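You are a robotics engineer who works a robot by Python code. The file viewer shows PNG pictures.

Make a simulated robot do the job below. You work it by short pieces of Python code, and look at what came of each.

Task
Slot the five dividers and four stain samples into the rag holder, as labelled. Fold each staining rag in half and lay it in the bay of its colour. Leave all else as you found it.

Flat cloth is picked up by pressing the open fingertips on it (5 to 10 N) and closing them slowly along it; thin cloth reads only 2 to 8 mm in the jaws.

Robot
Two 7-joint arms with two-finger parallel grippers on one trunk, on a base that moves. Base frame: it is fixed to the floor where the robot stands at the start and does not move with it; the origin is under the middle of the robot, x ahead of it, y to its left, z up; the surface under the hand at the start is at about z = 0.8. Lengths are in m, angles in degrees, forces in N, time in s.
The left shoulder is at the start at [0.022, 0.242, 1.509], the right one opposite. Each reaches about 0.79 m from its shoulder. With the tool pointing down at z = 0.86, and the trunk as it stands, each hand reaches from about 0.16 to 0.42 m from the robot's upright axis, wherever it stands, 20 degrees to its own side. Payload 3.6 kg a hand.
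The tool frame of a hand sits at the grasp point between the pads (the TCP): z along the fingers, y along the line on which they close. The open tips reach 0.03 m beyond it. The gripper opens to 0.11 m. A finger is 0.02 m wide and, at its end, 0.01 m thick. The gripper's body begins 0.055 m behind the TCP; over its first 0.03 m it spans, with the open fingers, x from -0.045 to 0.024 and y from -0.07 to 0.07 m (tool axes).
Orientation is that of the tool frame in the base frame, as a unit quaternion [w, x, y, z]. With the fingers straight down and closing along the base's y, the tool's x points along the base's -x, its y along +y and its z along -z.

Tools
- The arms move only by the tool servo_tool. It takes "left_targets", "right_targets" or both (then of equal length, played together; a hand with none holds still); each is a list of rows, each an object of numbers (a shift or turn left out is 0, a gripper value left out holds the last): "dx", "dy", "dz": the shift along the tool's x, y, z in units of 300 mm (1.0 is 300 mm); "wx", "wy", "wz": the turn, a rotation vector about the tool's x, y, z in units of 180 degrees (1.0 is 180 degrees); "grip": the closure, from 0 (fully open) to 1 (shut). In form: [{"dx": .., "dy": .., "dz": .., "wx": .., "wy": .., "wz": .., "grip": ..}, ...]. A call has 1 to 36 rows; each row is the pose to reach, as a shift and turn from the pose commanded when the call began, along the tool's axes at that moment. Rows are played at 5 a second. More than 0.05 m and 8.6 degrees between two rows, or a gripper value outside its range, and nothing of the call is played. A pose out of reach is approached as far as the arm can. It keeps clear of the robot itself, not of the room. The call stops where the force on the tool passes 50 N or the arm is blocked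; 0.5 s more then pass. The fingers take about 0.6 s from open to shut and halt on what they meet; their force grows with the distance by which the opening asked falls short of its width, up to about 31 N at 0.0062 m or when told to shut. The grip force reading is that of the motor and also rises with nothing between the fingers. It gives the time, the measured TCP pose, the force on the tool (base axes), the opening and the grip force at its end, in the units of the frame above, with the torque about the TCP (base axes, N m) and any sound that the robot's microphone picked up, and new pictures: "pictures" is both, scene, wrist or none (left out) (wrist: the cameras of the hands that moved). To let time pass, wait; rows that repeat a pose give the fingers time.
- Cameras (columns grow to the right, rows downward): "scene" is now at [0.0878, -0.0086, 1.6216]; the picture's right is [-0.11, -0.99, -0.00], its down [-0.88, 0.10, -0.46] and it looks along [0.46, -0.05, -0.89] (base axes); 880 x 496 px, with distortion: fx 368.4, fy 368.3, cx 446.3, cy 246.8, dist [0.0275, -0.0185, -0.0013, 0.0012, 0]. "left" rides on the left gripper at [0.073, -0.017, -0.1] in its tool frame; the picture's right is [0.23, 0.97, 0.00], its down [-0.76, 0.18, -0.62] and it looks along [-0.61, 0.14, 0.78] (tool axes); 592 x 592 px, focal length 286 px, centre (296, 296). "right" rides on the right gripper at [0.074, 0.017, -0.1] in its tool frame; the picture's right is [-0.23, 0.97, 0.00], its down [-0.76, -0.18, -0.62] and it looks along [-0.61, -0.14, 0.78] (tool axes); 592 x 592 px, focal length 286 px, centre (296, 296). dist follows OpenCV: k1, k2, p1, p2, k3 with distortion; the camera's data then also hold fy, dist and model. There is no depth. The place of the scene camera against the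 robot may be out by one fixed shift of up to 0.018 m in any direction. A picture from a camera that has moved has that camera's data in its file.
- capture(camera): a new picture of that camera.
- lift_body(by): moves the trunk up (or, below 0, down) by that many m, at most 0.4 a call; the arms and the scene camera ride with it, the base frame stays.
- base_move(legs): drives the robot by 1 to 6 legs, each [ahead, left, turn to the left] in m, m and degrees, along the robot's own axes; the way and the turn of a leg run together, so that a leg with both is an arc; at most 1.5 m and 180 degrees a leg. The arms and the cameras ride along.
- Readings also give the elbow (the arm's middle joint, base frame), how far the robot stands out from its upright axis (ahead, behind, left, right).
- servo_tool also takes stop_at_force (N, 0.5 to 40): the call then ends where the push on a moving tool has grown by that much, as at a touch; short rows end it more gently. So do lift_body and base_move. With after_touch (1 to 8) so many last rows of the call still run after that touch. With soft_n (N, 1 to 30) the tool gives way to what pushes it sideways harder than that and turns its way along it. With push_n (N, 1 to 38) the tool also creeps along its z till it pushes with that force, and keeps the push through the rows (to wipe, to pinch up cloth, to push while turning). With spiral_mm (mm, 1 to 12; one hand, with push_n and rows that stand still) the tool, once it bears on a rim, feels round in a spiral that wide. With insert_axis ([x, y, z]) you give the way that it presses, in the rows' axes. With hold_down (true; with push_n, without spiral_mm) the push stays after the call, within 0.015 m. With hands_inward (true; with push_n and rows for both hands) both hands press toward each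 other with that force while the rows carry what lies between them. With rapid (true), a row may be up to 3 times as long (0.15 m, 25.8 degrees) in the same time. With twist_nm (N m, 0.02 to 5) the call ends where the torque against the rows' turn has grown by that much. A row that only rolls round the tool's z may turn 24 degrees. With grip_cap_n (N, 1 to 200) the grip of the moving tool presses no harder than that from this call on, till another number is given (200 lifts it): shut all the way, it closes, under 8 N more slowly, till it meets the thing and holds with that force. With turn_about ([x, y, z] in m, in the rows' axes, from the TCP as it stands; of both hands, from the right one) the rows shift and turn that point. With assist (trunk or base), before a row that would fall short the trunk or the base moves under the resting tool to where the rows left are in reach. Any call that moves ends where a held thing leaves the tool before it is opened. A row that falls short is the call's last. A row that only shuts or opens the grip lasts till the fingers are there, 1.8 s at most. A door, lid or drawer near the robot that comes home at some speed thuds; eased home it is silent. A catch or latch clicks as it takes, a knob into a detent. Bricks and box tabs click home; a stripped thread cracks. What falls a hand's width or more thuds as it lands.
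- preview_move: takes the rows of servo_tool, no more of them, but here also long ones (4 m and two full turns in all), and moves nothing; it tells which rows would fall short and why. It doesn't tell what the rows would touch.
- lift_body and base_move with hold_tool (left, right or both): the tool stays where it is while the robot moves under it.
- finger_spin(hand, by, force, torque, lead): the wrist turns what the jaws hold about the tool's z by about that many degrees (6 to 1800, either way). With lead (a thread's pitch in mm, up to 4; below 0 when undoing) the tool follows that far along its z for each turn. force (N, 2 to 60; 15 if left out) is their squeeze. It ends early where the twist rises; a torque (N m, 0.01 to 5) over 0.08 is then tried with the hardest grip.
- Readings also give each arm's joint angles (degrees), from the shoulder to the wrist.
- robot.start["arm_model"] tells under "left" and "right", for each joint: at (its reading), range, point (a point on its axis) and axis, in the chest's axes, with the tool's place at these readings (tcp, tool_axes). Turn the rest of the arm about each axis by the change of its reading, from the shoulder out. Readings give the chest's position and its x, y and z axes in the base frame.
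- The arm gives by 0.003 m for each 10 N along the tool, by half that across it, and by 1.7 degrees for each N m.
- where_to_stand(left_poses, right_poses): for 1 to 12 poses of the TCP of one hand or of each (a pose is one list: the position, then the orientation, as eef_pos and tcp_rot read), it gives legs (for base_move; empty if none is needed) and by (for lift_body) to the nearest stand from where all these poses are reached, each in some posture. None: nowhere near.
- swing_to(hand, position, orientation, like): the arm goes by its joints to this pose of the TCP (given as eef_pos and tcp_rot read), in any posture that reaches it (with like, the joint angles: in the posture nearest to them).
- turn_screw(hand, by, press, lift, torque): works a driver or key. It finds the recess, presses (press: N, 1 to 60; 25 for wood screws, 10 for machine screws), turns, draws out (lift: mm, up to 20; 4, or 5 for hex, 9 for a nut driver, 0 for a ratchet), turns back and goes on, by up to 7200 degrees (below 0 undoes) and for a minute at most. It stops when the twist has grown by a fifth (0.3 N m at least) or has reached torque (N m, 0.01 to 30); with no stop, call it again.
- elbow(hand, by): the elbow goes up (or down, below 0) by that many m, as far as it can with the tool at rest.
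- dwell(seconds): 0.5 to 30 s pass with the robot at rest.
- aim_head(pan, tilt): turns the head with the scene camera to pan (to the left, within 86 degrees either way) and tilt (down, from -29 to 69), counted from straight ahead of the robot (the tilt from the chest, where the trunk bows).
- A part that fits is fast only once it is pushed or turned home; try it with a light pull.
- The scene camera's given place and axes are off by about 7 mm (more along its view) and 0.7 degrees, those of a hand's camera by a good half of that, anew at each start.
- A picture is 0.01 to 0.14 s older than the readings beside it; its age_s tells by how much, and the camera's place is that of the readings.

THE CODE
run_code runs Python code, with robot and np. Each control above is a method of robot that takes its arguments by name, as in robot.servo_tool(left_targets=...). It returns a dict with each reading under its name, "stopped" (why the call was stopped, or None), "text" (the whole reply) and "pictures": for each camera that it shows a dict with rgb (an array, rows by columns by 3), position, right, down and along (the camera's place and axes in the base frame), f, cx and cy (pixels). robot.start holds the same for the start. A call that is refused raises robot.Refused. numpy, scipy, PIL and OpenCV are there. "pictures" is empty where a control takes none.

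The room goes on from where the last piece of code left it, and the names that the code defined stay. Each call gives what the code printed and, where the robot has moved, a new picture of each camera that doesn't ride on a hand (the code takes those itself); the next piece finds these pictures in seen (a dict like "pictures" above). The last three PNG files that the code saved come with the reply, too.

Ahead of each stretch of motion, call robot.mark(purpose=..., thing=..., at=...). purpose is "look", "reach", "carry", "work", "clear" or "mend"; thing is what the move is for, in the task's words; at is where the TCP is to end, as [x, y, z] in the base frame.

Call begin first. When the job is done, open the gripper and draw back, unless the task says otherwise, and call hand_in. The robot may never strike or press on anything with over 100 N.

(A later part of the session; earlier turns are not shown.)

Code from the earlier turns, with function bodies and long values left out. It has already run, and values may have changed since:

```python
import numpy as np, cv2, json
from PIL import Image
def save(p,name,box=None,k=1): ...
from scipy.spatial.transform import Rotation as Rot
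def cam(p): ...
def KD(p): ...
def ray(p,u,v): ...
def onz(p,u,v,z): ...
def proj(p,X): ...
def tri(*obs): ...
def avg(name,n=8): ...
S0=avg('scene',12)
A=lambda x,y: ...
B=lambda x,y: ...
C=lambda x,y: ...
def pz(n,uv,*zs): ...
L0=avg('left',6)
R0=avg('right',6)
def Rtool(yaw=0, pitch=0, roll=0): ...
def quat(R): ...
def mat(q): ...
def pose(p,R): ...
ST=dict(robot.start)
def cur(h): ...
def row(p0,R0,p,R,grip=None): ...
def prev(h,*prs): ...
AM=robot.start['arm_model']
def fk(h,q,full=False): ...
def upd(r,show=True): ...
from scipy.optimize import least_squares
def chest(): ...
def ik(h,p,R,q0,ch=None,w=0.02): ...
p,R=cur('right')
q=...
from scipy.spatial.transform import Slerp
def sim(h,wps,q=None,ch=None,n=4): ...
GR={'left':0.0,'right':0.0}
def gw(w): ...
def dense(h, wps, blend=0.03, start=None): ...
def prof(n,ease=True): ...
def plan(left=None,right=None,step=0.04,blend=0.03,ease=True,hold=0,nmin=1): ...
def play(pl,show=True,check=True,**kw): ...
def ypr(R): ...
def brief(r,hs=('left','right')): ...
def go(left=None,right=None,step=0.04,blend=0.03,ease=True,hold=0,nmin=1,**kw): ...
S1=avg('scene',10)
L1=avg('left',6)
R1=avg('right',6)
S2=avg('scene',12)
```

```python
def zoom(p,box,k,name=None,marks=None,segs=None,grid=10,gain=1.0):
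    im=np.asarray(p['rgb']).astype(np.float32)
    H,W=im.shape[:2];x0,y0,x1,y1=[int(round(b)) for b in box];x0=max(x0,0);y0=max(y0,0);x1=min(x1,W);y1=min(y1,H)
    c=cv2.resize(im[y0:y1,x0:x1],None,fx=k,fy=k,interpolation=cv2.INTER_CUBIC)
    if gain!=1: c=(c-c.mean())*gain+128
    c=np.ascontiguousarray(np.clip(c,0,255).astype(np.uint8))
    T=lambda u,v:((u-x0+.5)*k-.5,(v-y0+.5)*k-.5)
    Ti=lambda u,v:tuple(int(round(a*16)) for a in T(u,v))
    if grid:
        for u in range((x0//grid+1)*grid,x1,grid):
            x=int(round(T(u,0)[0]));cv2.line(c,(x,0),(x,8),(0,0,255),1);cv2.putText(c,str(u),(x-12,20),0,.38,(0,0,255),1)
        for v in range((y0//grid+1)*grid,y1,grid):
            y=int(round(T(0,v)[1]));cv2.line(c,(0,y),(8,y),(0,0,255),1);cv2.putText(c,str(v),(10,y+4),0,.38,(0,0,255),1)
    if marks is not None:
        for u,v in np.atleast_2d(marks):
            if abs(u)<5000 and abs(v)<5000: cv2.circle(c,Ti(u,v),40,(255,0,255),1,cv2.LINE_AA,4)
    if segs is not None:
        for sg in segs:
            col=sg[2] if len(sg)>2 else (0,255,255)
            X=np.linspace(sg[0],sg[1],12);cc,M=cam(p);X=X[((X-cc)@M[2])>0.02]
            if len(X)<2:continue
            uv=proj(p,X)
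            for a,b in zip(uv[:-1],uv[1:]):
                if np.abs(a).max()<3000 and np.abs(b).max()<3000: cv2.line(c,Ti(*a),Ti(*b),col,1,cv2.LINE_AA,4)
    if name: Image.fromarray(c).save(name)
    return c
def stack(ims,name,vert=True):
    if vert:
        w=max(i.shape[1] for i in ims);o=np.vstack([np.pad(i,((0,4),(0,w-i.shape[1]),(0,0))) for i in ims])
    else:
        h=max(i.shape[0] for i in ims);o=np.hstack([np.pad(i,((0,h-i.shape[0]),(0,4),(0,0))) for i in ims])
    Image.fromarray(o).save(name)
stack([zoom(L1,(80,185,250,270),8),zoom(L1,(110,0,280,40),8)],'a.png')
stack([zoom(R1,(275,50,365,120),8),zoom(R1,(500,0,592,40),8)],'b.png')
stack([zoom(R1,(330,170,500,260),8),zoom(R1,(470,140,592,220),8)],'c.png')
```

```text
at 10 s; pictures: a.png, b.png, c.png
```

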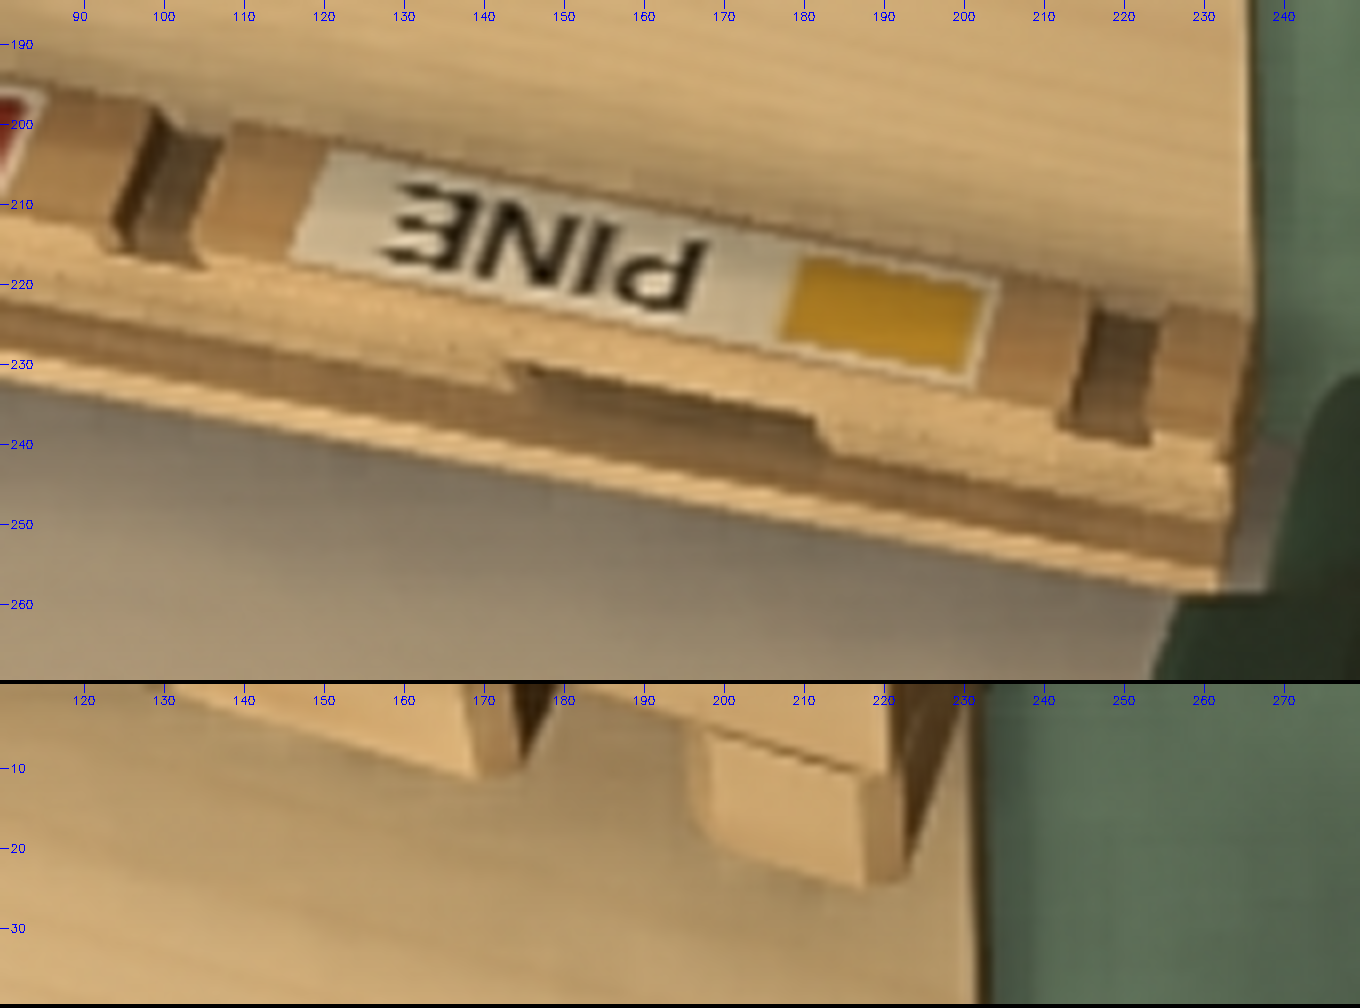

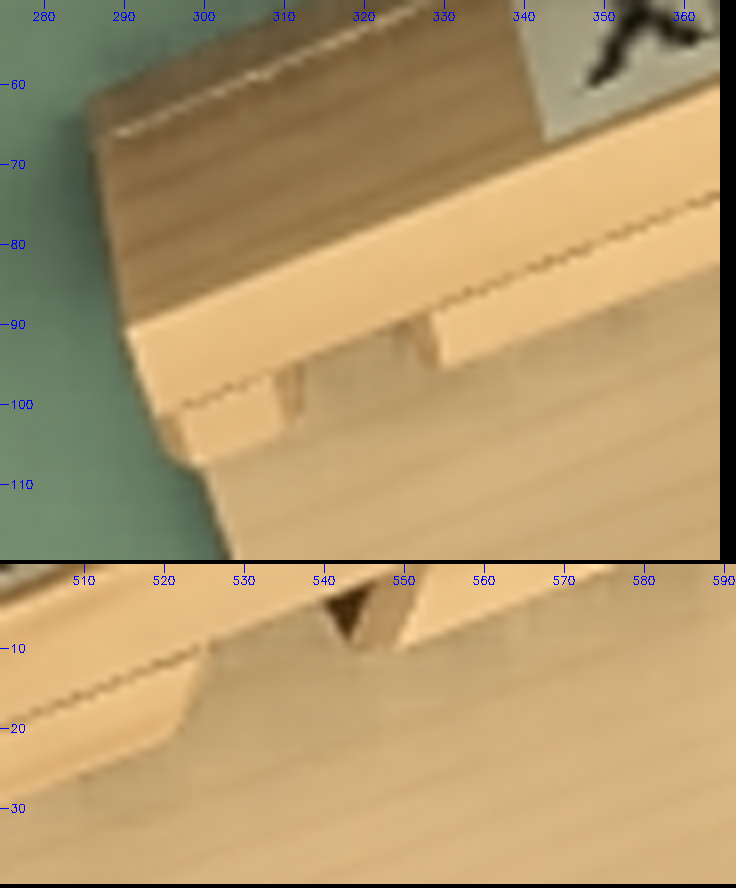

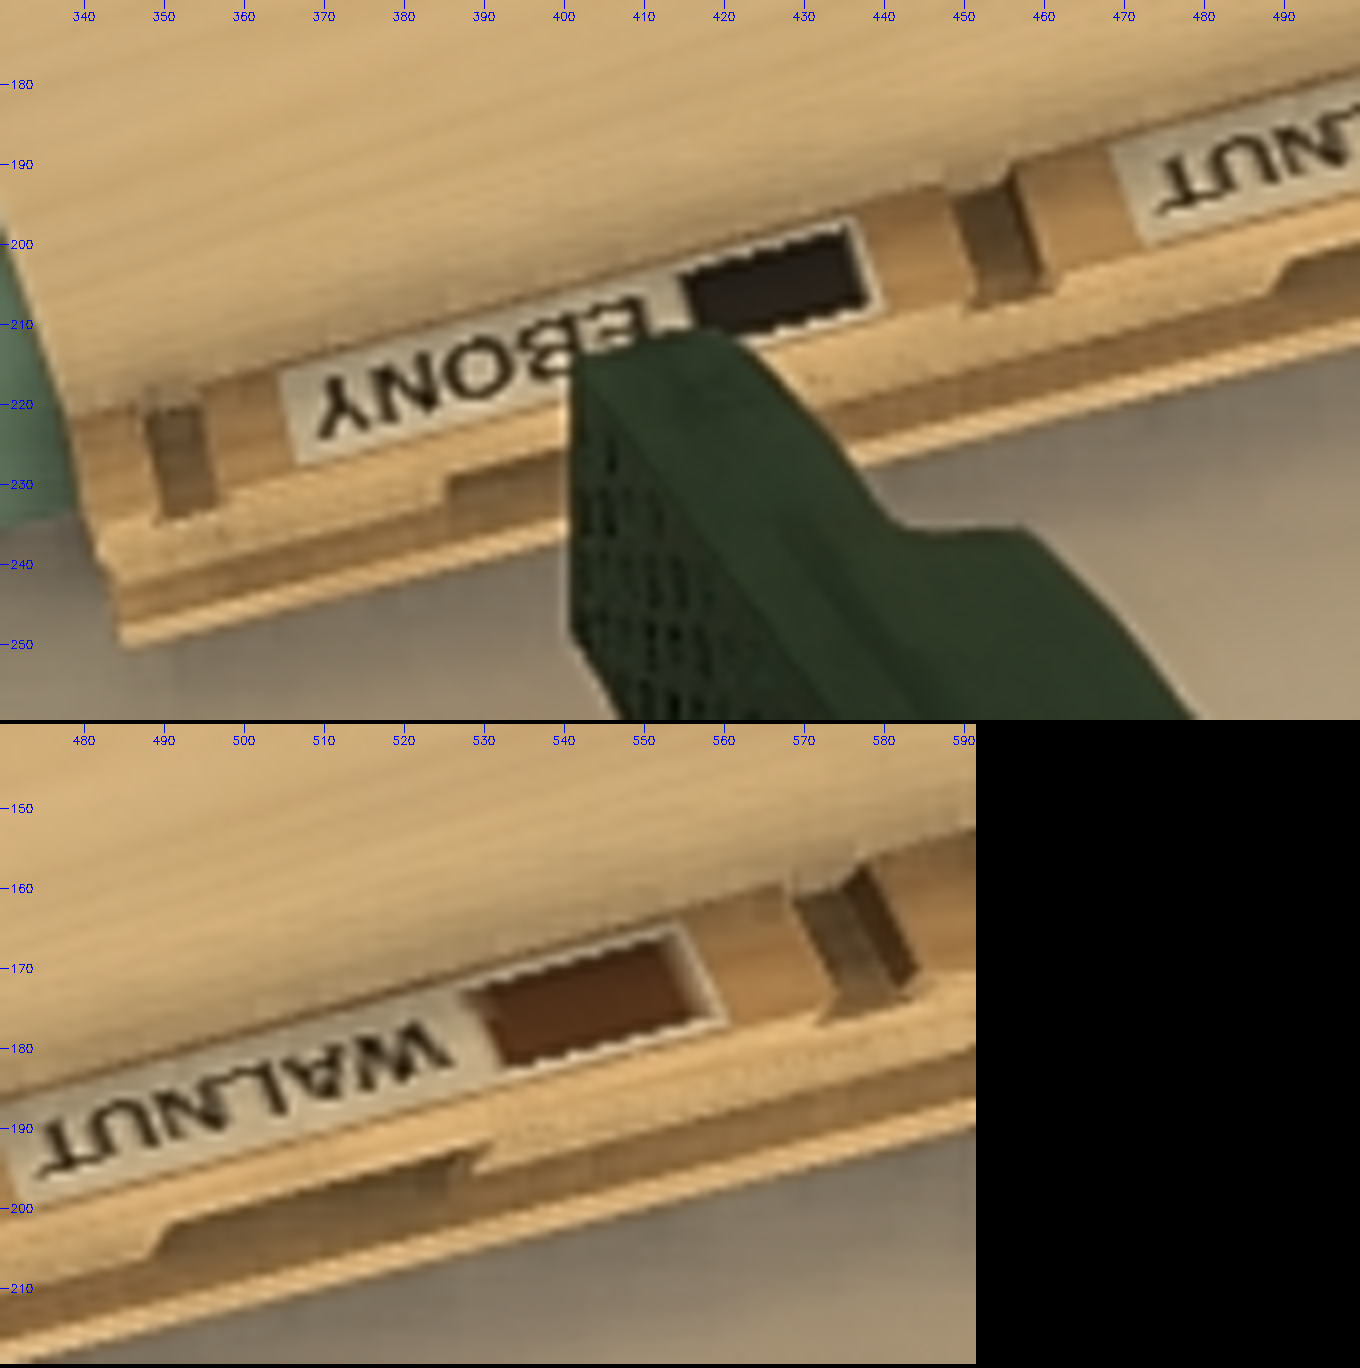

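```python
stack([zoom(S2,(300,232,490,278),8),zoom(S2,(480,232,670,278),8),zoom(S2,(236,358,426,400),8),zoom(S2,(580,358,770,400),8)],'a.png')
stack([zoom(S1,(215,120,405,172),8),zoom(S1,(560,115,750,160),8),zoom(S1,(250,0,440,40),8),zoom(S1,(490,0,680,35),8)],'b.png')
stack([zoom(L1,(270,5,540,135),6),zoom(L1,(250,230,390,290),6),zoom(S2,(80,340,240,390),6)],'c.png')
```

```text
at 10 s; pictures: a.png, b.png, c.png
```

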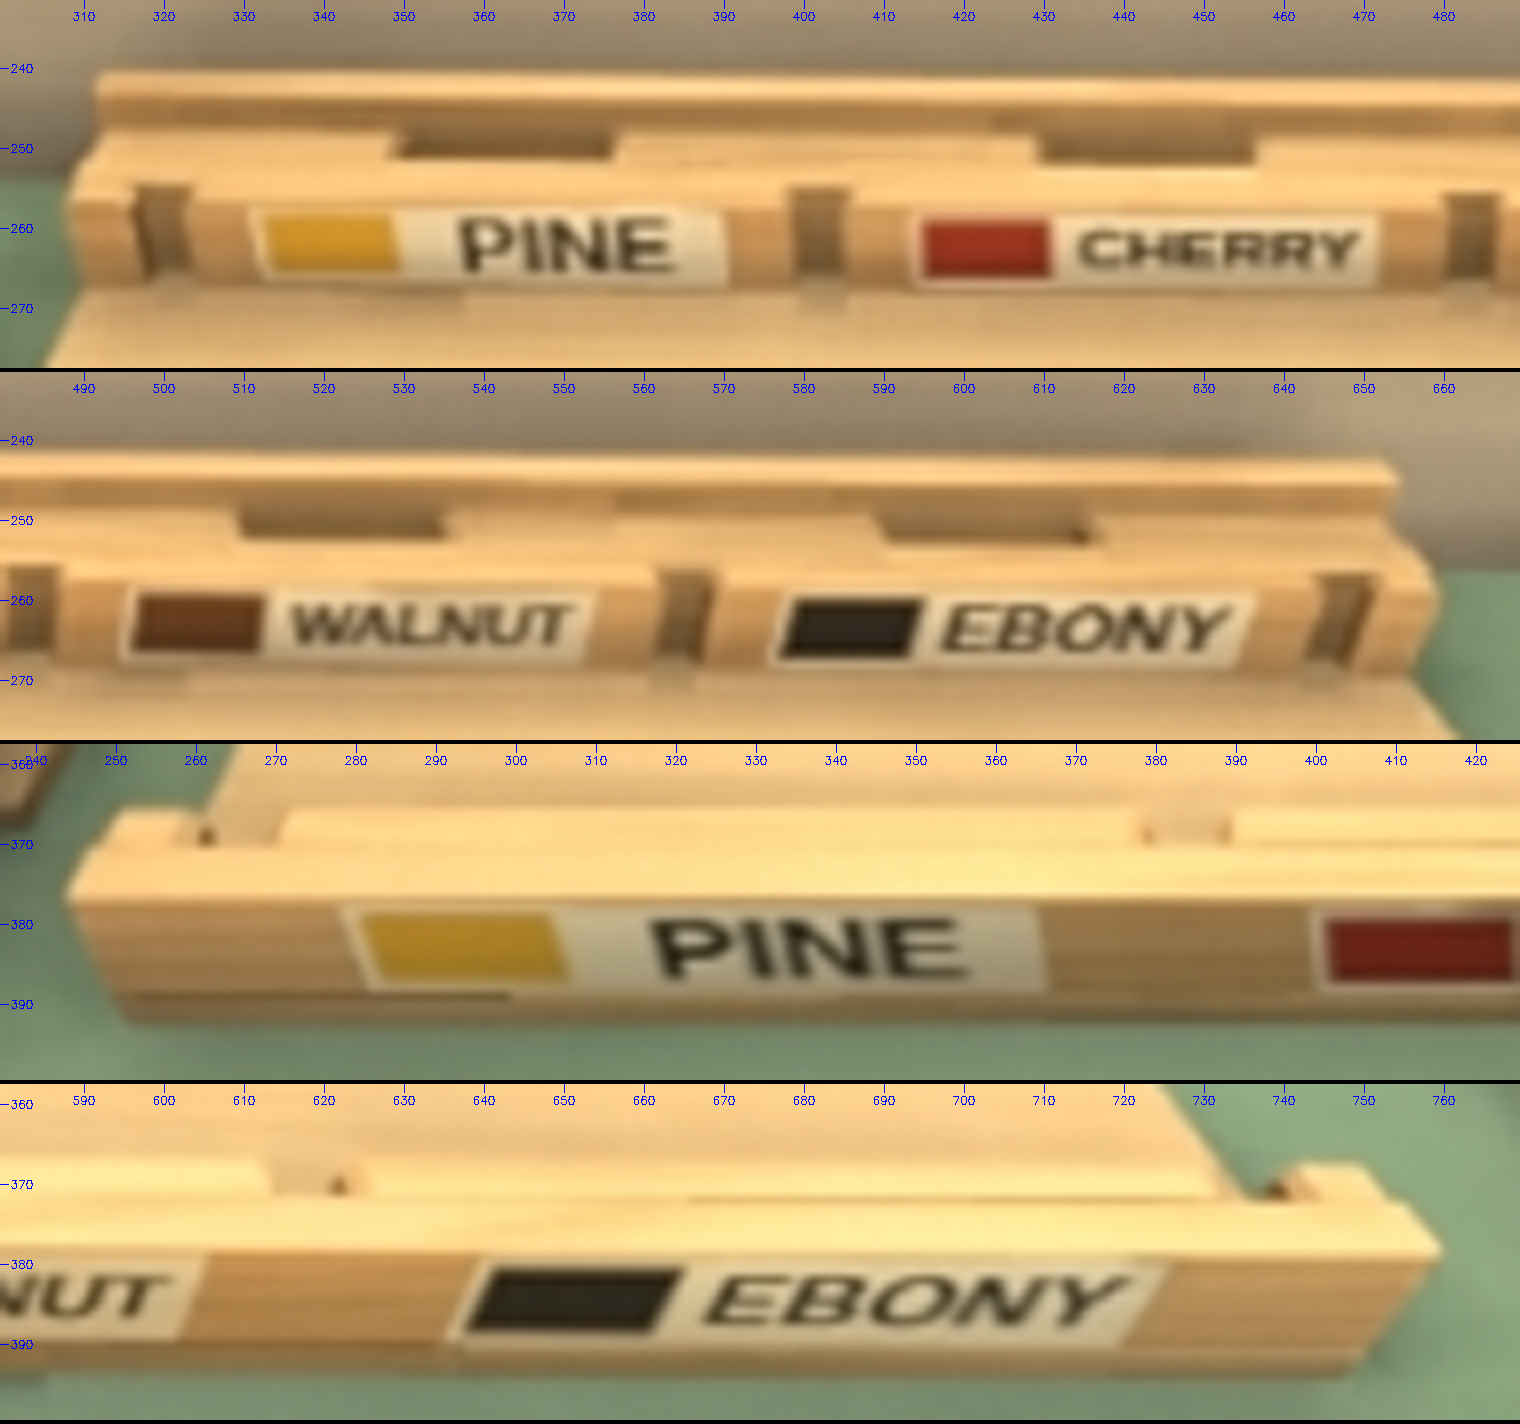

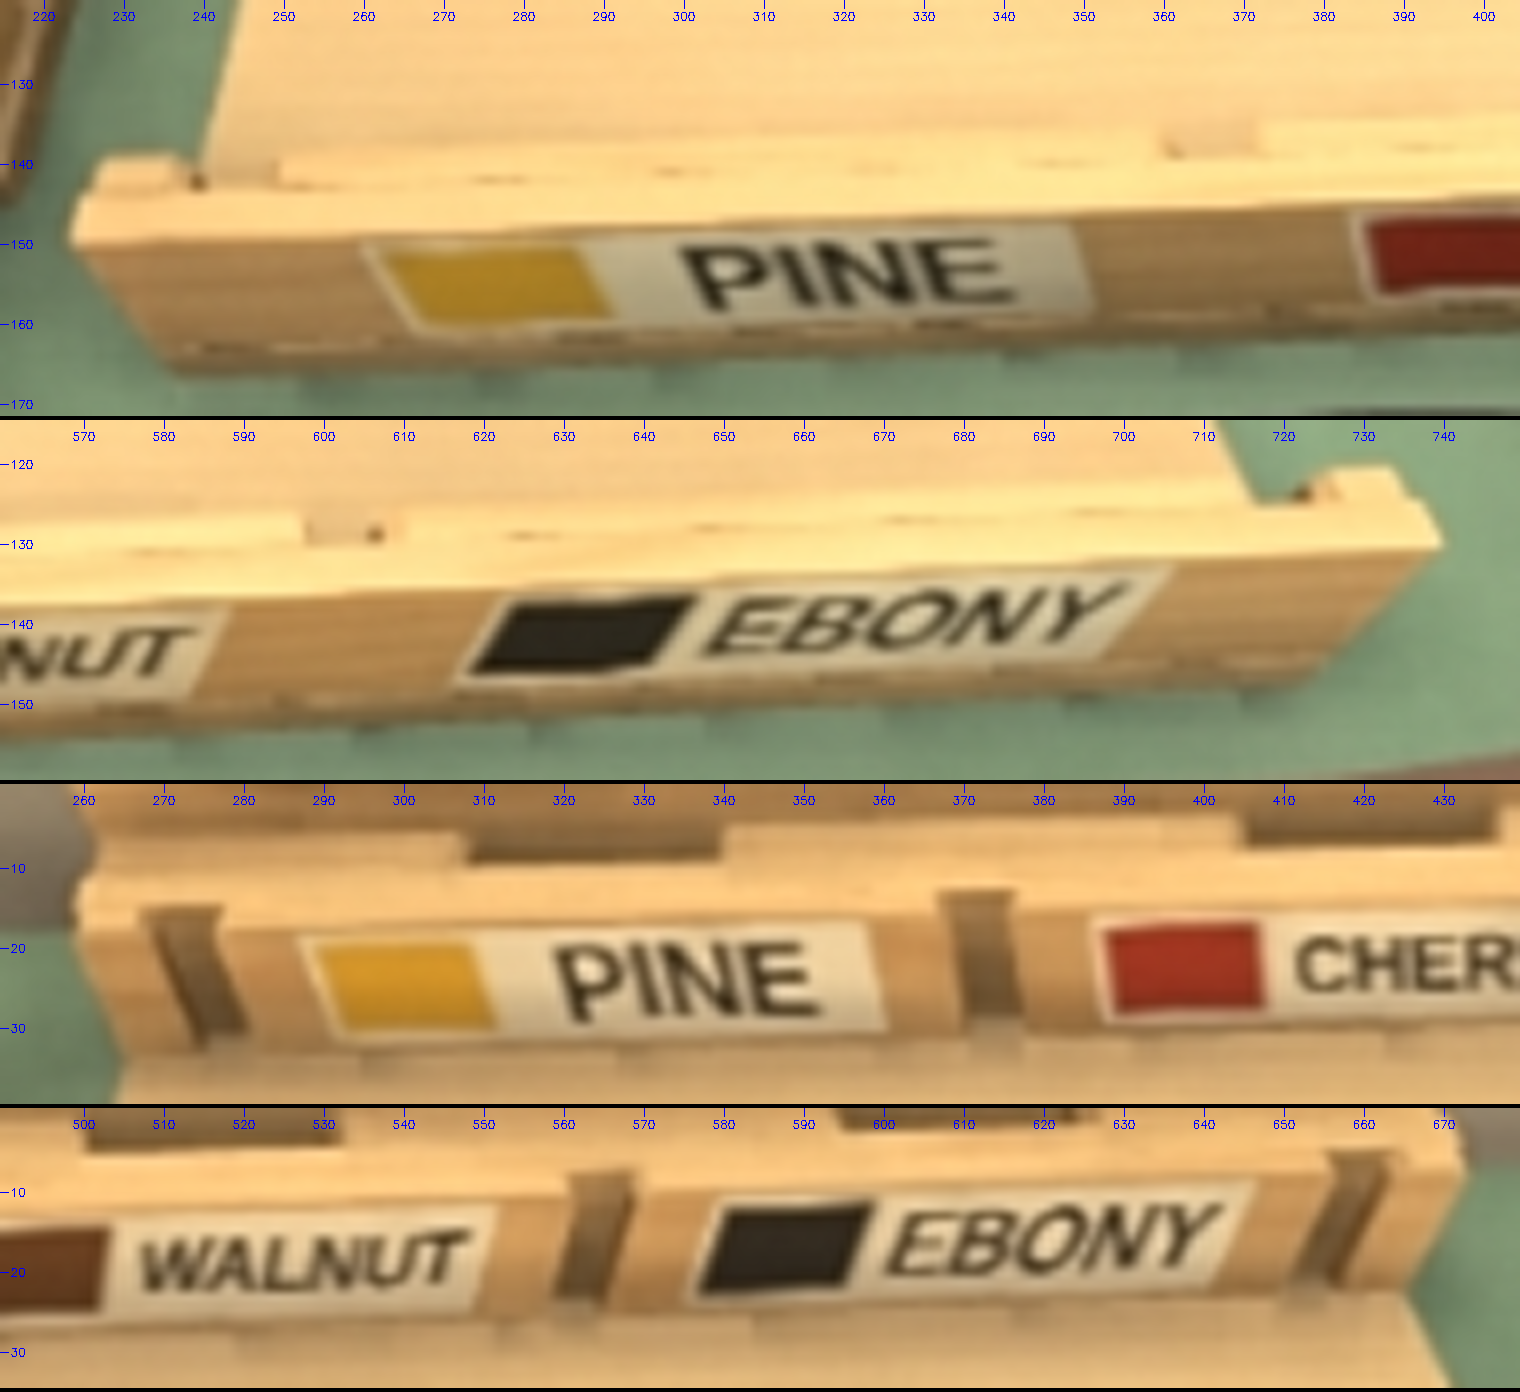

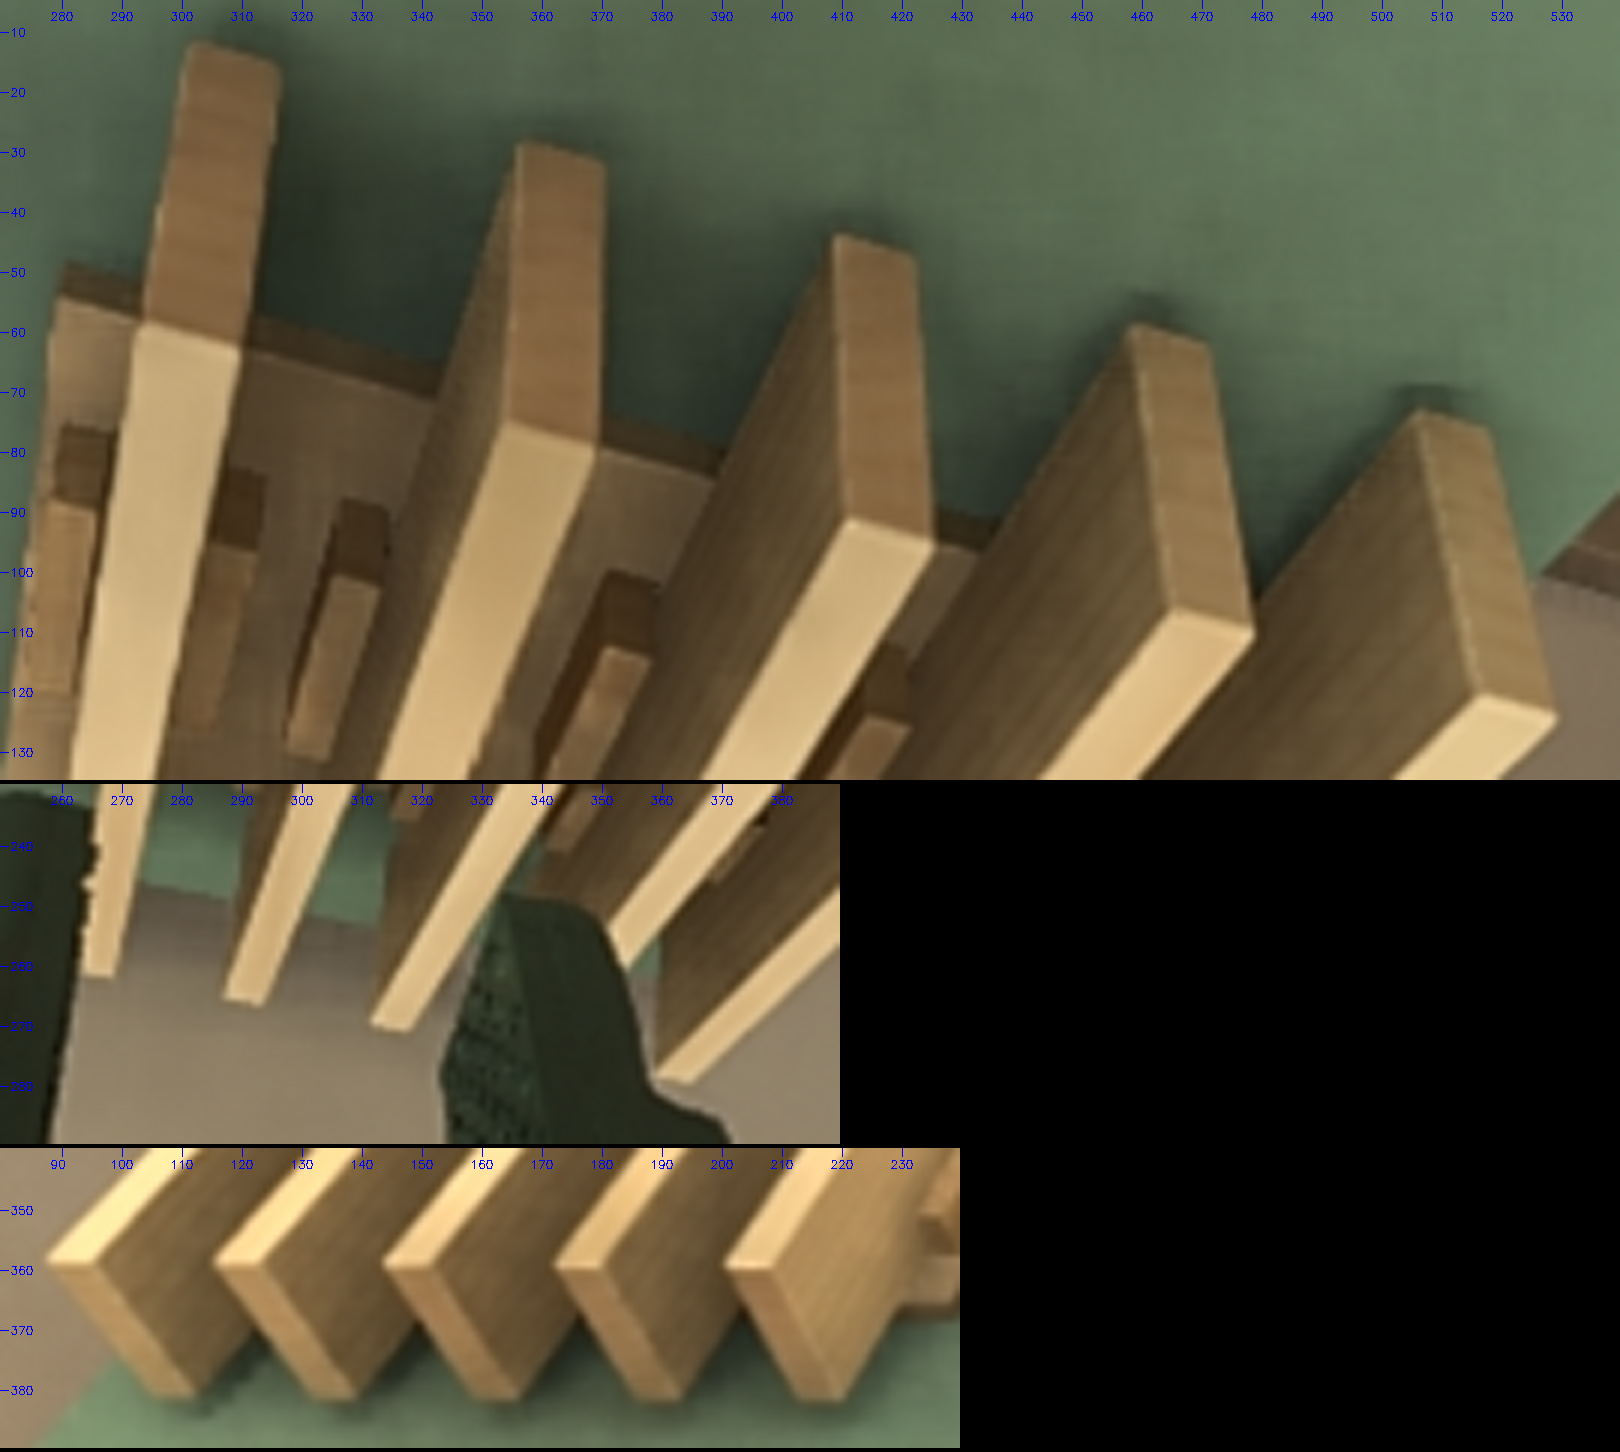

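```python
def Z(x0,y0,k,off=0,offx=0): return lambda x,y:(x0+(x-offx+.5)/k-.5,y0+(y-off+.5)/k-.5)
IM=dict(S0=S0,S1=S1,S2=S2,L0=L0,L1=L1,R0=R0,R1=R1)
OBS=[]
def ob(im,z,*items):
    for ex,x,y in items: OBS.append((im,compile(ex,'e','eval'),z(x,y),ex))
def sw(side,i,TL=None,TR=None,BR=None,BL=None):
    u='a-.0003' if side=='b' else '-f-.0003';vc=f'{1.5-i}*P';o=[]
    for q,v,z in ((TL,'s0','t1'),(TR,'s1','t1'),(BR,'s1','t0'),(BL,'s0','t0')):
        if q:o.append((f'H({u},{vc}+{v}{side},{z}{side})',*q))
    return o
def st(i,l=None,r=None,u='e'):
    return [(f'H({u},{2-i}*P{s}(w/2+c),zr)',*q) for s,q in (('+',l),('-',r)) if q]
def pk(i,l=None,r=None,u='pf'):
    return [(f'H({u},{1.5-i}*P{s}pw/2,zr)',*q) for s,q in (('+',l),('-',r)) if q]
ob('S2',Z(300,232,8),('H(wb,hl,zw)',100,72),*sw('b',0,(260,214),(393,215),(402,271),(272,271)),*sw('b',1,(921,218),(1049,219),(1052,277),(925,276)),*st(1,(788,187),(851,187)),*st(0,(133,185),(194,186)),*st(2,(1443,193),(1502,193)),*pk(0,(392,159),(612,160)),*pk(1,(1038,164),(1256,165)),('H(a,hl,zf)',82,288))
ob('S2',Z(480,232,8,372),*sw('b',2,(137,594),(267,595),(262,654),(131,653)),*sw('b',3,(795,599),(924,599),(909,658),(777,658)),*st(3,(657,569),(718,570)),*st(4,(1319,573),(1380,574)),('H(wb,-hl,zw)',1387,459),('H(pb,-hl,zw)',1399,481),('H(a,-hl,zf)',1407,677))
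ob('S2',Z(236,358,8,744),('H(-f,hl,zr)',66,897),('H(-f,hl,0)',126,1022),*sw('f',0,(357,912),(550,912),(571,983),(384,981)),*sw('f',1,(1325,917),(1513,917),(1515,984),(1329,982)))
ob('S2',Z(580,358,8,1084),('H(-f,-hl,zr)',1443,1252),('H(-f,-hl,0)',1344,1377),*sw('f',3,(492,1268),(685,1268),(652,1333),(464,1333)),('H(-a,-hl+c,zr)',1363,1165))
ob('S1',Z(215,120,8),('H(-f,hl,zr)',69,246),('H(-f,hl,0)',171,378),('H(-e,hl,zr)',80,196),*sw('f',0,(380,250),(572,245),(613,318),(426,323)))
ob('S1',Z(560,115,8,420),('H(-f,-hl,zr)',1444,547),('H(-f,-hl,0)',1303,683),('H(-e,-hl,zr)',1418,500),*sw('f',3,(511,600),(700,595),(648,669),(467,676)))
ob('S1',Z(250,0,8,784),*sw('b',0,(314,944),(472,941),(496,1028),(344,1031)),*sw('b',1,(1102,925),(1260,921),(1267,1009),(1116,1012)),*st(0,(139,908),(223,906)),*st(1,(937,892),(1016,890)),*pk(0,(467,865),(722,860)),*pk(1,(1245,850),(1499,844)),('H(a,hl,zf)',124,1055))
ob('S1',Z(490,0,8,1108),*sw('b',3,(727,1207),(876,1203),(845,1290),(696,1295)),*st(3,(567,1173),(640,1171)),*st(4,(1328,1152),(1402,1150)),*pk(2,(85,1153),(343,1147)),*pk(3,(843,1132)),('H(a,-hl,zf)',1405,1291))
ob('L1',Z(80,185,8),*sw('b',0,(963,374),(779,340),(803,255),(983,291)),*st(0,(1152,445),(1062,430)),('H(e,2*P+w/2,zf)',1160,320),('H(e,2*P-w/2,zf)',1095,310),*st(1,(207,270)),('H(wb,hl,zw)',1218,592),('H(pb,hl,zw)',1222,568),('H(a,hl,zf)',1253,315),*pk(0,(815,418),(505,358)),*pk(0,(833,452),u='pb'))
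ob('L1',Z(110,0,8,684),*st(0,(712,848),(477,779),u='-a'),('H(-a,2*P-w/2,zr-c)',522,773),('H(-a,hl-c,zr)',864,886),('H(-a,hl,zr-c)',905,880),('H(-e,hl,zr)',888,775),('H(-e,hl-c,zr)',862,772),*st(0,(707,733),u='-e'))
ob('R1',Z(275,50,8),('H(-f,-hl,0)',87,100),('H(-f,-hl,zr)',126,330),('H(-e,-hl,zr)',157,416),('H(-e,-hl+c,zr)',175,410),('H(-a,-hl+c,zr)',193,467),*st(4,(444,369),(283,431),u='-a'),*st(4,(428,314),(272,375),u='-e'))
ob('R1',Z(500,0,8,564),*st(3,(396,650),(173,735),u='-a'),*st(3,None,(203,648),u='-e'),('H(-a,-P+w/2,zr-c)',349,645))
ob('R1',Z(330,170,8),('H(wb,-hl,zw)',125,648),('H(a,-hl,zf)',72,420),*st(4,(222,507),(152,523)),('H(e,-2*P-w/2,zf)',146,410),('H(e,-2*P+w/2,zf)',200,402),*sw('b',3,(871,301),None,(676,275),(850,222)),*st(3,(1050,290),(968,311)))
ob('R1',Z(470,140,8,724),*sw('b',2,(705,1013),(503,1070),(466,993),(667,936)),*st(2,(915,997),(816,1026)),*pk(2,(492,1143),(170,1225)),*pk(2,(470,1174),(148,1258),u='pb'))
def dv(end,top,lst,order=(-1,1)):
    return [(f'D({i},{end},{s},{top})',*q) for i,pr in lst for s,q in zip(order,pr) if q]
ob('L1',Z(270,5,6),*dv(-1,1,enumerate([((139,323),(242,347)),((505,420),(597,446)),((848,518),(935,542)),((1175,609),(1256,631)),((1481,694),(1557,717))])),*dv(-1,0,enumerate([((191,41),(281,63)),((519,140),(606,162)),((836,233),(917,255)),((1133,322),(1210,343)),((1419,407),(1490,428))])))
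ob('L1',Z(250,230,6,784),*dv(1,1,[(0,(None,(114,978))),(1,((222,998),(263,1005))),(2,((370,1024),(408,1031))),(4,((651,1076),(690,1083)))]))
ob('S2',Z(80,340,6,1148),*dv(-1,1,zip((4,3,2,1,0),[((46,1262),(94,1263)),((213,1264),(260,1265)),((383,1266),(430,1267)),((554,1267),(601,1268)),((724,1269),(772,1270))]),(1,-1)),*dv(-1,0,zip((4,3,2,1,0),[((155,1399),(199,1399)),((315,1400),(360,1400)),((475,1401),(520,1401)),((637,1402),(682,1402)),((799,1402),(843,1402))]),(1,-1)))
ob('S0',A,*[(f'D({4-i},-1,0,1)',*q) for i,q in enumerate([(93,772),(205,769),(315,765),(424,761),(534,757)])],*[(f'D({4-i},1,0,1)',*q) for i,q in enumerate([(249,192),(345,189),(440,186),(534,184),(627,181)])],('H(wb,hl,zw)',770,133),('H(a,hl,zf)',790,272),('H(-f,hl,zr)',697,808),*st(0,(808,213),(846,212)),*st(1,(1199,200),(1238,199)))
ob('S0',B,('H(wb,-hl,zw)',793,76),('H(a,-hl,zf)',783,217),('H(-f,-hl,zr)',980,718),('H(-f,-hl,0)',945,765),*st(3,(349,173),(388,172)),*st(4,(729,159),(767,158)))
Z1=Z(0,0,1);Z2=Z(0,0,2)
# rag corners: red 0-3, black 4-7, yellow 8-11, brown 12-15 (nl,nr,fr,fl)
rg0=[(.3239,.4932),(.31,.245),(.562,.222),(.5788,.4685),(.3046,.1869),(.2824,-.0633),(.5357,-.0867),(.56,.17),(.2805,-.1224),(.2719,-.371),(.5262,-.3848),(.5364,-.1331),(.2676,-.42),(.2546,-.6683),(.5063,-.6887),(.5215,-.4377)]
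ob('S0',C,*[(f'G({i})',*q) for i,q in {0:(118,365),3:(191,107),4:(471,348),5:(754,342),6:(745,92),8:(820,337),9:(1096,317),10:(1035,72),11:(790,87),12:(1151,316),13:(1426,301),14:(1332,60),15:(1087,71)}.items()])
ob('S1',Z1,*[(f'G({i})',*q) for i,q in {0:(34.5,349.5),1:(237.5,350),2:(279.5,183),3:(113.5,182.5),4:(283,339.5),5:(482,335),6:(473,174.5),7:(313.5,176),8:(527.5,331.5),9:(719,317.5),10:(657.5,163),11:(502,171.5),12:(757,317),14:(842,156),15:(691,162.5)}.items()])
ob('S2',Z2,*[(f'G({i})',*q) for i,q in {2:(578,826),3:(251,811),6:(979,823),7:(648,812),10:(1367,817),11:(1038,821),15:(1438,821)}.items()])
ob('L0',Z2,*[(f'G({i})',*q) for i,q in {1:(891,281),4:(789,270),5:(276,74),8:(132,29),11:(213,528)}.items()])
ob('L0',Z(230,290,6),('G(7)',485,124),('G(2)',680,130),('H(-f,hl,0)',867,264),('H(-f,hl,zr)',899,374),*sw('f',0,(706,321),(574,290),(570,238),(697,264)),('D(0,-1,-1,0)',1024,355),('D(0,-1,1,0)',1056,361))
ob('R0',Z2,*[(f'G({i})',*q) for i,q in {12:(850,50),13:(389,156),9:(947,32),10:(887,471)}.items()])
ob('R0',Z(230,230,6),('G(14)',135,220),('H(-f,-hl,0)',817,204),('H(-f,-hl,zr)',845,278))
ob('R1',Z2,('G(14)',226,220))
PAR=dict(hx=.73,hy=-.118,hyaw=-3.6,zt=.8,P=.185,a=.145,e=.158,f=.172,zf=.01,zr=.04,hl=.395,w=.016,c=.003,pw=.064,pf=.172,pb=.19,wb=.2,zw=.06,s0b=.07,s1b=.035,t0b=.014,t1b=.036,s0f=.07,s1f=.035,t0f=.014,t1f=.036,rx=.759,ry=.334,ryaw=-2.4,rp=.043,DL=.31,DH=.06,DT=.012,zb=.006)
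def corr(p,x):
    c,M=cam(p);q=dict(p);q['position']=c+M.T@x[:3];M2=Rot.from_rotvec(x[3:]).as_matrix()@M
    q['right'],q['down'],q['along']=M2;return q
def env(par,rg=None):
    E=dict(par);cy,sy=np.cos(np.radians(E['hyaw'])),np.sin(np.radians(E['hyaw']));cr,sr=np.cos(np.radians(E['ryaw'])),np.sin(np.radians(E['ryaw']))
    E['H']=lambda u,v,z:np.array([E['hx']+cy*u-sy*v,E['hy']+sy*u+cy*v,E['zt']+z])
    def D(i,end,side,top):
        u=end*E['DL']/2;v=i*E['rp']+side*E['DT']/2
        return np.array([E['rx']+cr*u-sr*v,E['ry']+sr*u+cr*v,E['zt']+E['zb']+top*E['DH']])
    E['D']=D
    if rg is not None:E['G']=lambda i:np.array([rg[i][0],rg[i][1],E['zt']+.0015])
    return E
def bundle():
    global PAR,CAL,CIM,RG,RES
    keys=list(PAR);ims=list(IM);n=len(keys)
    def unpack(x):
        par=dict(zip(keys,x[:n]));rg=x[n:n+32].reshape(16,2);m=x[n+32:n+50].reshape(3,6);pi=x[n+50:].reshape(-1,6)
        return par,rg,dict(zip('SLR',m)),dict(zip(ims,pi))
    def f(x):
        par,rg,m,pi=unpack(x);E=env(par,rg);o=[]
        for im in ims:
            oo=[b for b in OBS if b[0]==im]
            if not oo:continue
            p=corr(IM[im],m[im[0]]+pi[im])
            o.append(((np.atleast_2d(proj(p,[eval(b[1],E) for b in oo]))-np.array([b[2] for b in oo]))/0.4).ravel())
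        o.append(m['S']/np.r_[[.009]*3,[.008]*3]);o+= [m[k]/np.r_[[.0025]*3,[.004]*3] for k in 'LR']
        o+=[pi[k]/(np.r_[[.001]*3,[.001]*3] if k[0]=='S' else np.r_[[.002]*3,[.004]*3]) for k in ims]
        return np.concatenate(o)
    x0=np.r_[list(PAR.values()),np.ravel(rg0),np.zeros(18+6*len(ims))]
    s=least_squares(f,x0,loss='soft_l1',f_scale=2,x_scale='jac')
    PAR,RG,CAL,CIM=unpack(s.x)
    sd=np.sqrt(np.diag(np.linalg.pinv(s.jac.T@s.jac)))
    print({k:(round(v,4),round(sd[i],4)) for i,(k,v) in enumerate(PAR.items())})
    for k in CAL:print(k,CAL[k][:3]*1000,np.degrees(CAL[k][3:]))
    for k in CIM:print(k,(CIM[k][:3]*1000).round(1),np.degrees(CIM[k][3:]).round(2))
    E=env(PAR,RG);es=[]
    for b in OBS:
        d=proj(corr(IM[b[0]],CAL[b[0][0]]+CIM[b[0]]),eval(b[1],E))-np.array(b[2]);es.append(d)
        if np.abs(d).max()>1:print(b[0],b[3],d.round(1))
    print('rms',np.sqrt(np.mean(np.square(es),0)),'mean',np.mean(es,0))
np.set_printoptions(precision=4,suppress=True,legacy='1.25')
bundle();print(RG)
```

```text
{'hx': (0.7176, 0.0021), 'hy': (-0.1197, 0.0022), 'hyaw': (-2.7882, 0.1147), 'zt': (0.7997, 0.0023), 'P': (0.183, 0.0006), 'a': (0.1458, 0.0005), 'e': (0.1536, 0.0005), 'f': (0.1654, 0.0006), 'zf': (0.0083, 0.0005), 'zr': (0.0385, 0.0004), 'hl': (0.3906, 0.0012), 'w': (0.014, 0.0003), 'c': (0.0025, 0.0001), 'pw': (0.0621, 0.0004), 'pf': (0.1671, 0.0007), 'pb': (0.1808, 0.0009), 'wb': (0.1914, 0.0011), 'zw': (0.0508, 0.0007), 's0b': (0.0627, 0.0003), 's1b': (0.0264, 0.0002), 't0b': (0.014, 0.0004), 't1b': (0.0343, 0.0004), 's0f': (0.0625, 0.0003), 's1f': (0.0264, 0.0003), 't0f': (0.0134, 0.0004), 't1f': (0.0338, 0.0004), 'rx': (0.7402, 0.0023), 'ry': (0.328, 0.0026), 'ryaw': (-2.7137, 0.1268), 'rp': (0.0422, 0.0002), 'DL': (0.3065, 0.0012), 'DH':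 (0.0534, 0.0003), 'DT': (0.0112, 0.0001), 'zb': (0.0085, 0.0006)}
S [-3.6795  0.6362  3.9463] [ 0.8604 -0.4376  0.4372]
L [-0.0896 -2.4275 -2.8746] [-0.1148  0.3254 -0.2832]
R [ 0.7874  1.589  -3.4134] [-0.0786 -0.3159  0.0557]
S0 [-0.1 -0.1 -0.4] [-0.06 -0.   -0.02]
S1 [-0.5 -1.1  0.6] [-0.   -0.02  0.02]
S2 [ 0.5  1.3 -0.1] [0.08 0.02 0.01]
L0 [-1.  -0.5 -3.6] [-0.05  0.17  0.02]
L1 [ 1.  -0.9  1.1] [-0.06  0.11 -0.32]
R0 [ 0.6  1.4 -1.1] [-0.07 -0.08 -0.11]
R1 [-0.1 -0.3 -0.8] [-0.01 -0.2   0.17]
S2 H(e,-2*P+(w/2+c),zr) [-1.1 -0.1]
S1 H(pf,1.5*P+pw/2,zr) [-1.6  0.1]
S1 H(pf,0.5*P+pw/2,zr) [-1.  -0.1]
L1 H(e,2*P+w/2,zf) [1.  0.3]
L1 H(-e,hl,zr) [0.2 1.1]
R1 H(-a,-1*P+(w/2+c),zr) [-1.3  0.1]
R1 H(e,-2*P+(w/2+c),zr) [ 1.4 -0.3]
R1 H(e,0*P-(w/2+c),zr) [-1.1  0.2]
R1 H(pb,-0.5*P+pw/2,zr) [-1.   0.2]
L0 H(-f-.0003,1.5*P+s1f,t1f) [0.4 1. ]
R0 G(10) [-0.8  1.6]
rms [0.3542 0.282 ] mean [-0.003   0.0082]
[[ 0.3085  0.4839]
 [ 0.283   0.2362]
 [ 0.5328  0.209 ]
 [ 0.5567  0.4574]
 [ 0.2902  0.1823]
 [ 0.2702 -0.0661]
 [ 0.5205 -0.0891]
 [ 0.5416  0.1592]
 [ 0.269  -0.1235]
 [ 0.262  -0.3731]
 [ 0.512  -0.3828]
 [ 0.5214 -0.1345]
 [ 0.2576 -0.4213]
 [ 0.2448 -0.6707]
 [ 0.4969 -0.6867]
 [ 0.5081 -0.4363]]
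at 10 s; pictures: none, as the robot has not moved
```

```python
E=env(PAR,RG);H=E['H'];D=E['D']
def chest_at(bx,by,hd):
    c,Rc=chest();b=ST['robot x, y, heading'];R0b=Rot.from_euler('z',b[2],degrees=True).as_matrix();R1b=Rot.from_euler('z',hd,degrees=True).as_matrix()
    return np.array([bx,by,0])+R1b@R0b.T@(c-np.array([b[0],b[1],0])),R1b@R0b.T@Rc
def sh(h,ch): return ch[0]+ch[1]@np.array(AM[h]['point'][1])
def wd(h,ch,p,R): return float(np.linalg.norm(np.array(p)-0.19*R[:,2]-sh(h,ch)))
for st_ in [(0.002,0,0),(0.03,0,-20),(0.05,0.0,-30),(0.05,-0.05,-30),(0.03,0.08,-20),(0.03,-0.15,-30),(0.02,-0.3,-30),(0.03,-0.1,-40),(0.02,-0.2,-40)]:
    ch=chest_at(*st_);R=Rtool(-2.8,28)
    print(st_,'rack',[round(wd('left',ch,D(i,0,0,1),R),3) for i in range(5)],'slots',[round(wd('left',ch,H(0,(2-i)*PAR['P'],.06),R),3) for i in range(5)])
for y,yaw in ((0.0,-90),(0.1,-90)):
  for z in (0.72,0.78):
    for x in (0.2,0.14,0.08):
        print(y,z,x,prev('left',((0.35,0.2,0.9),Rtool(yaw,20)),((0.3,y,z),Rtool(yaw,0,0)),((x,y,z),Rot.from_euler('y',25,degrees=True).as_matrix()@Rtool(yaw,0,0)))['text'][:200])
```

```text
(0.002, 0, 0) rack [0.59, 0.6, 0.612, 0.627, 0.645] slots [0.58, 0.598, 0.668, 0.776, 0.908]
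(0.03, 0, -20) rack [0.497, 0.512, 0.529, 0.549, 0.572] slots [0.478, 0.487, 0.559, 0.674, 0.814]
(0.05, 0.0, -30) rack [0.458, 0.476, 0.497, 0.521, 0.547] slots [0.432, 0.43, 0.5, 0.618, 0.762]
(0.05, -0.05, -30) rack [0.478, 0.5, 0.524, 0.55, 0.578] slots [0.444, 0.421, 0.473, 0.58, 0.719]
(0.03, 0.08, -20) rack [0.483, 0.491, 0.502, 0.517, 0.534] slots [0.477, 0.515, 0.608, 0.735, 0.882]
(0.03, -0.15, -30) rack [0.545, 0.572, 0.6, 0.63, 0.661] slots [0.499, 0.438, 0.449, 0.528, 0.649]
(0.02, -0.3, -30) rack [0.649, 0.681, 0.714, 0.748, 0.782] slots [0.591, 0.486, 0.437, 0.461, 0.549]
(0.03, -0.1, -40) rack [0.516, 0.543, 0.571, 0.602, 0.633] slots [0.47, 0.411, 0.43, 0.517, 0.645]
(0.02, -0.2, -40) rack [0.586, 0.617, 0.649, 0.682, 0.716] slots [0.531, 0.44, 0.415, 0.466, 0.574]
0.0 0.72 0.2 every row is in reach
0.0 0.72 0.14 every row is in reach
0.0 0.72 0.08 left hand would fall short: row 3 (row 3: the arm would meet the robot's body; short by 0.098 m and 12.0 degrees; no clear posture reaches the last pose from here; it does with the base -0.071 m ahead
0.0 0.78 0.2 every row is in reach
0.0 0.78 0.14 left hand would fall short: row 3 (row 3: the arm would meet the robot's body; short by 0.05 m and 9.0 degrees; the last pose is in reach with the trunk moved by 0.05 m; with assist the robot looks fo
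0.0 0.78 0.08 left hand would fall short: row 3 (row 3: the arm would meet the robot's body; short by 0.142 m and 18.0 degrees; no clear posture reaches the last pose from here; it does with the base -0.1 m ahead a
0.1 0.72 0.2 every row is in reach
0.1 0.72 0.14 every row is in reach
0.1 0.72 0.08 left hand would fall short: row 3 (row 3: the arm would meet the robot's body; short by 0.055 m and 7.0 degrees; no clear posture reaches the last pose from here; it does with the base -0.071 m ahead 
0.1 0.78 0.2 every row is in reach
0.1 0.78 0.14 left hand would fall short: row 3 (row 3: the arm would meet the robot's body; short by 0.011 m and 2.0 degrees; the last pose is in reach with the trunk moved by 0.05 m; with assist the robot looks f
0.1 0.78 0.08 left hand would fall short: row 3 (row 3: the arm would meet the robot's body; short by 0.096 m and 12.0 degrees; no clear posture reaches the last pose from here; it does with the base -0.1 m ahead a
at 10 s; pictures: scene
```

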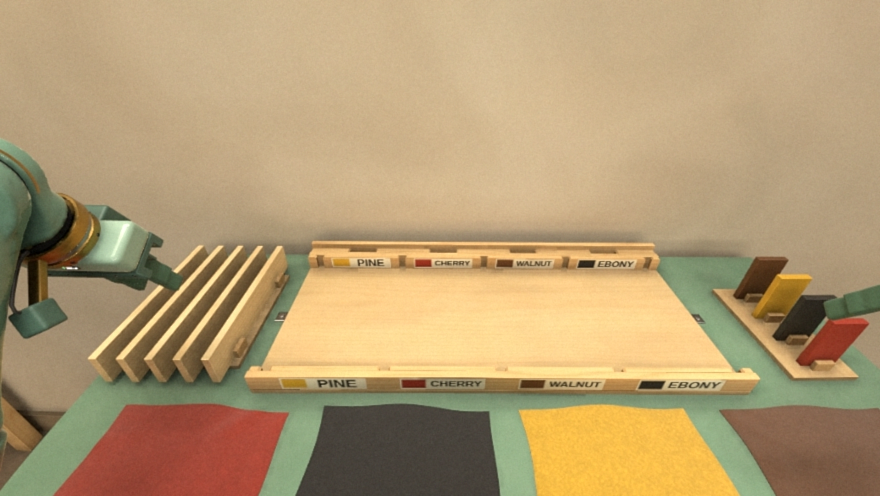

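```python
def drive(x,y,hd,**kw):
    b=ST['robot x, y, heading'];th=np.radians(b[2]);dth=np.radians(hd-b[2])
    d=np.array([[np.cos(th),np.sin(th)],[-np.sin(th),np.cos(th)]])@np.array([x-b[0],y-b[1]])
    if abs(dth)>1e-3:
        V=np.array([[np.sin(dth),-(1-np.cos(dth))],[1-np.cos(dth),np.sin(dth)]])/dth;d=np.linalg.solve(V,d)
    r=robot.base_move(legs=[[float(d[0]),float(d[1]),float(hd-b[2])]],**kw);upd(r,False);brief(r);return r
PIT=28
g0=D(0,0,0,1)
hov=g0+np.array([-0.025,0.001,0.065])
robot.mark(purpose='reach',thing='first divider',at=hov.tolist())
r=go(left=[(hov,Rtool(PAR['ryaw'],PIT))])
L2=avg('left',4)
r=drive(0.06,-0.07,-30,hold_tool='left')
```

```text
left p [0.7149, 0.3286, 0.9264] ypr [-2.81 28.14 -0.36] F [-0.1, 0.2, -0.2] T [-0.04, -0.03, -0.02] w 0.0337 gf 0.1 q [66.5, 18.3, -14.9, 57.1, 55.4, -99.5, 30.1] el [0.3461, 0.333, 1.0169]
t 11.8 stopped None base [0.002, -0.0031, 0.0] chest [0.0624, -0.0003, 1.1606] ["left joints allow a turn about the tool's z of: [210.0, -200.0]"]
left p [0.7149, 0.327, 0.9268] ypr [-2.89 28.38 -0.21] F [-0.2, 0.3, 0.0] T [-0.05, -0.02, -0.02] w 0.0337 gf 0.1 q [5.8, 45.7, 48.1, 95.9, 81.3, -117.1, 35.2] el [0.373, 0.3038, 0.9539]
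right p [0.1978, -0.7253, 1.0594] ypr [-40.13  34.98  -0.11] F [0.1, 0.0, 0.0] T [0.0, 0.01, -0.02] w 0.11 gf 0.0 q [34.1, 112.1, -27.9, 118.5, 101.5, -56.9, 51.7] el [-0.1561, -0.5628, 1.2631]
t 16.6 stopped None base [0.0571, -0.0667, -30.2] chest [0.1118, -0.0997, 1.1602] []
at 17 s; pictures: scene
```

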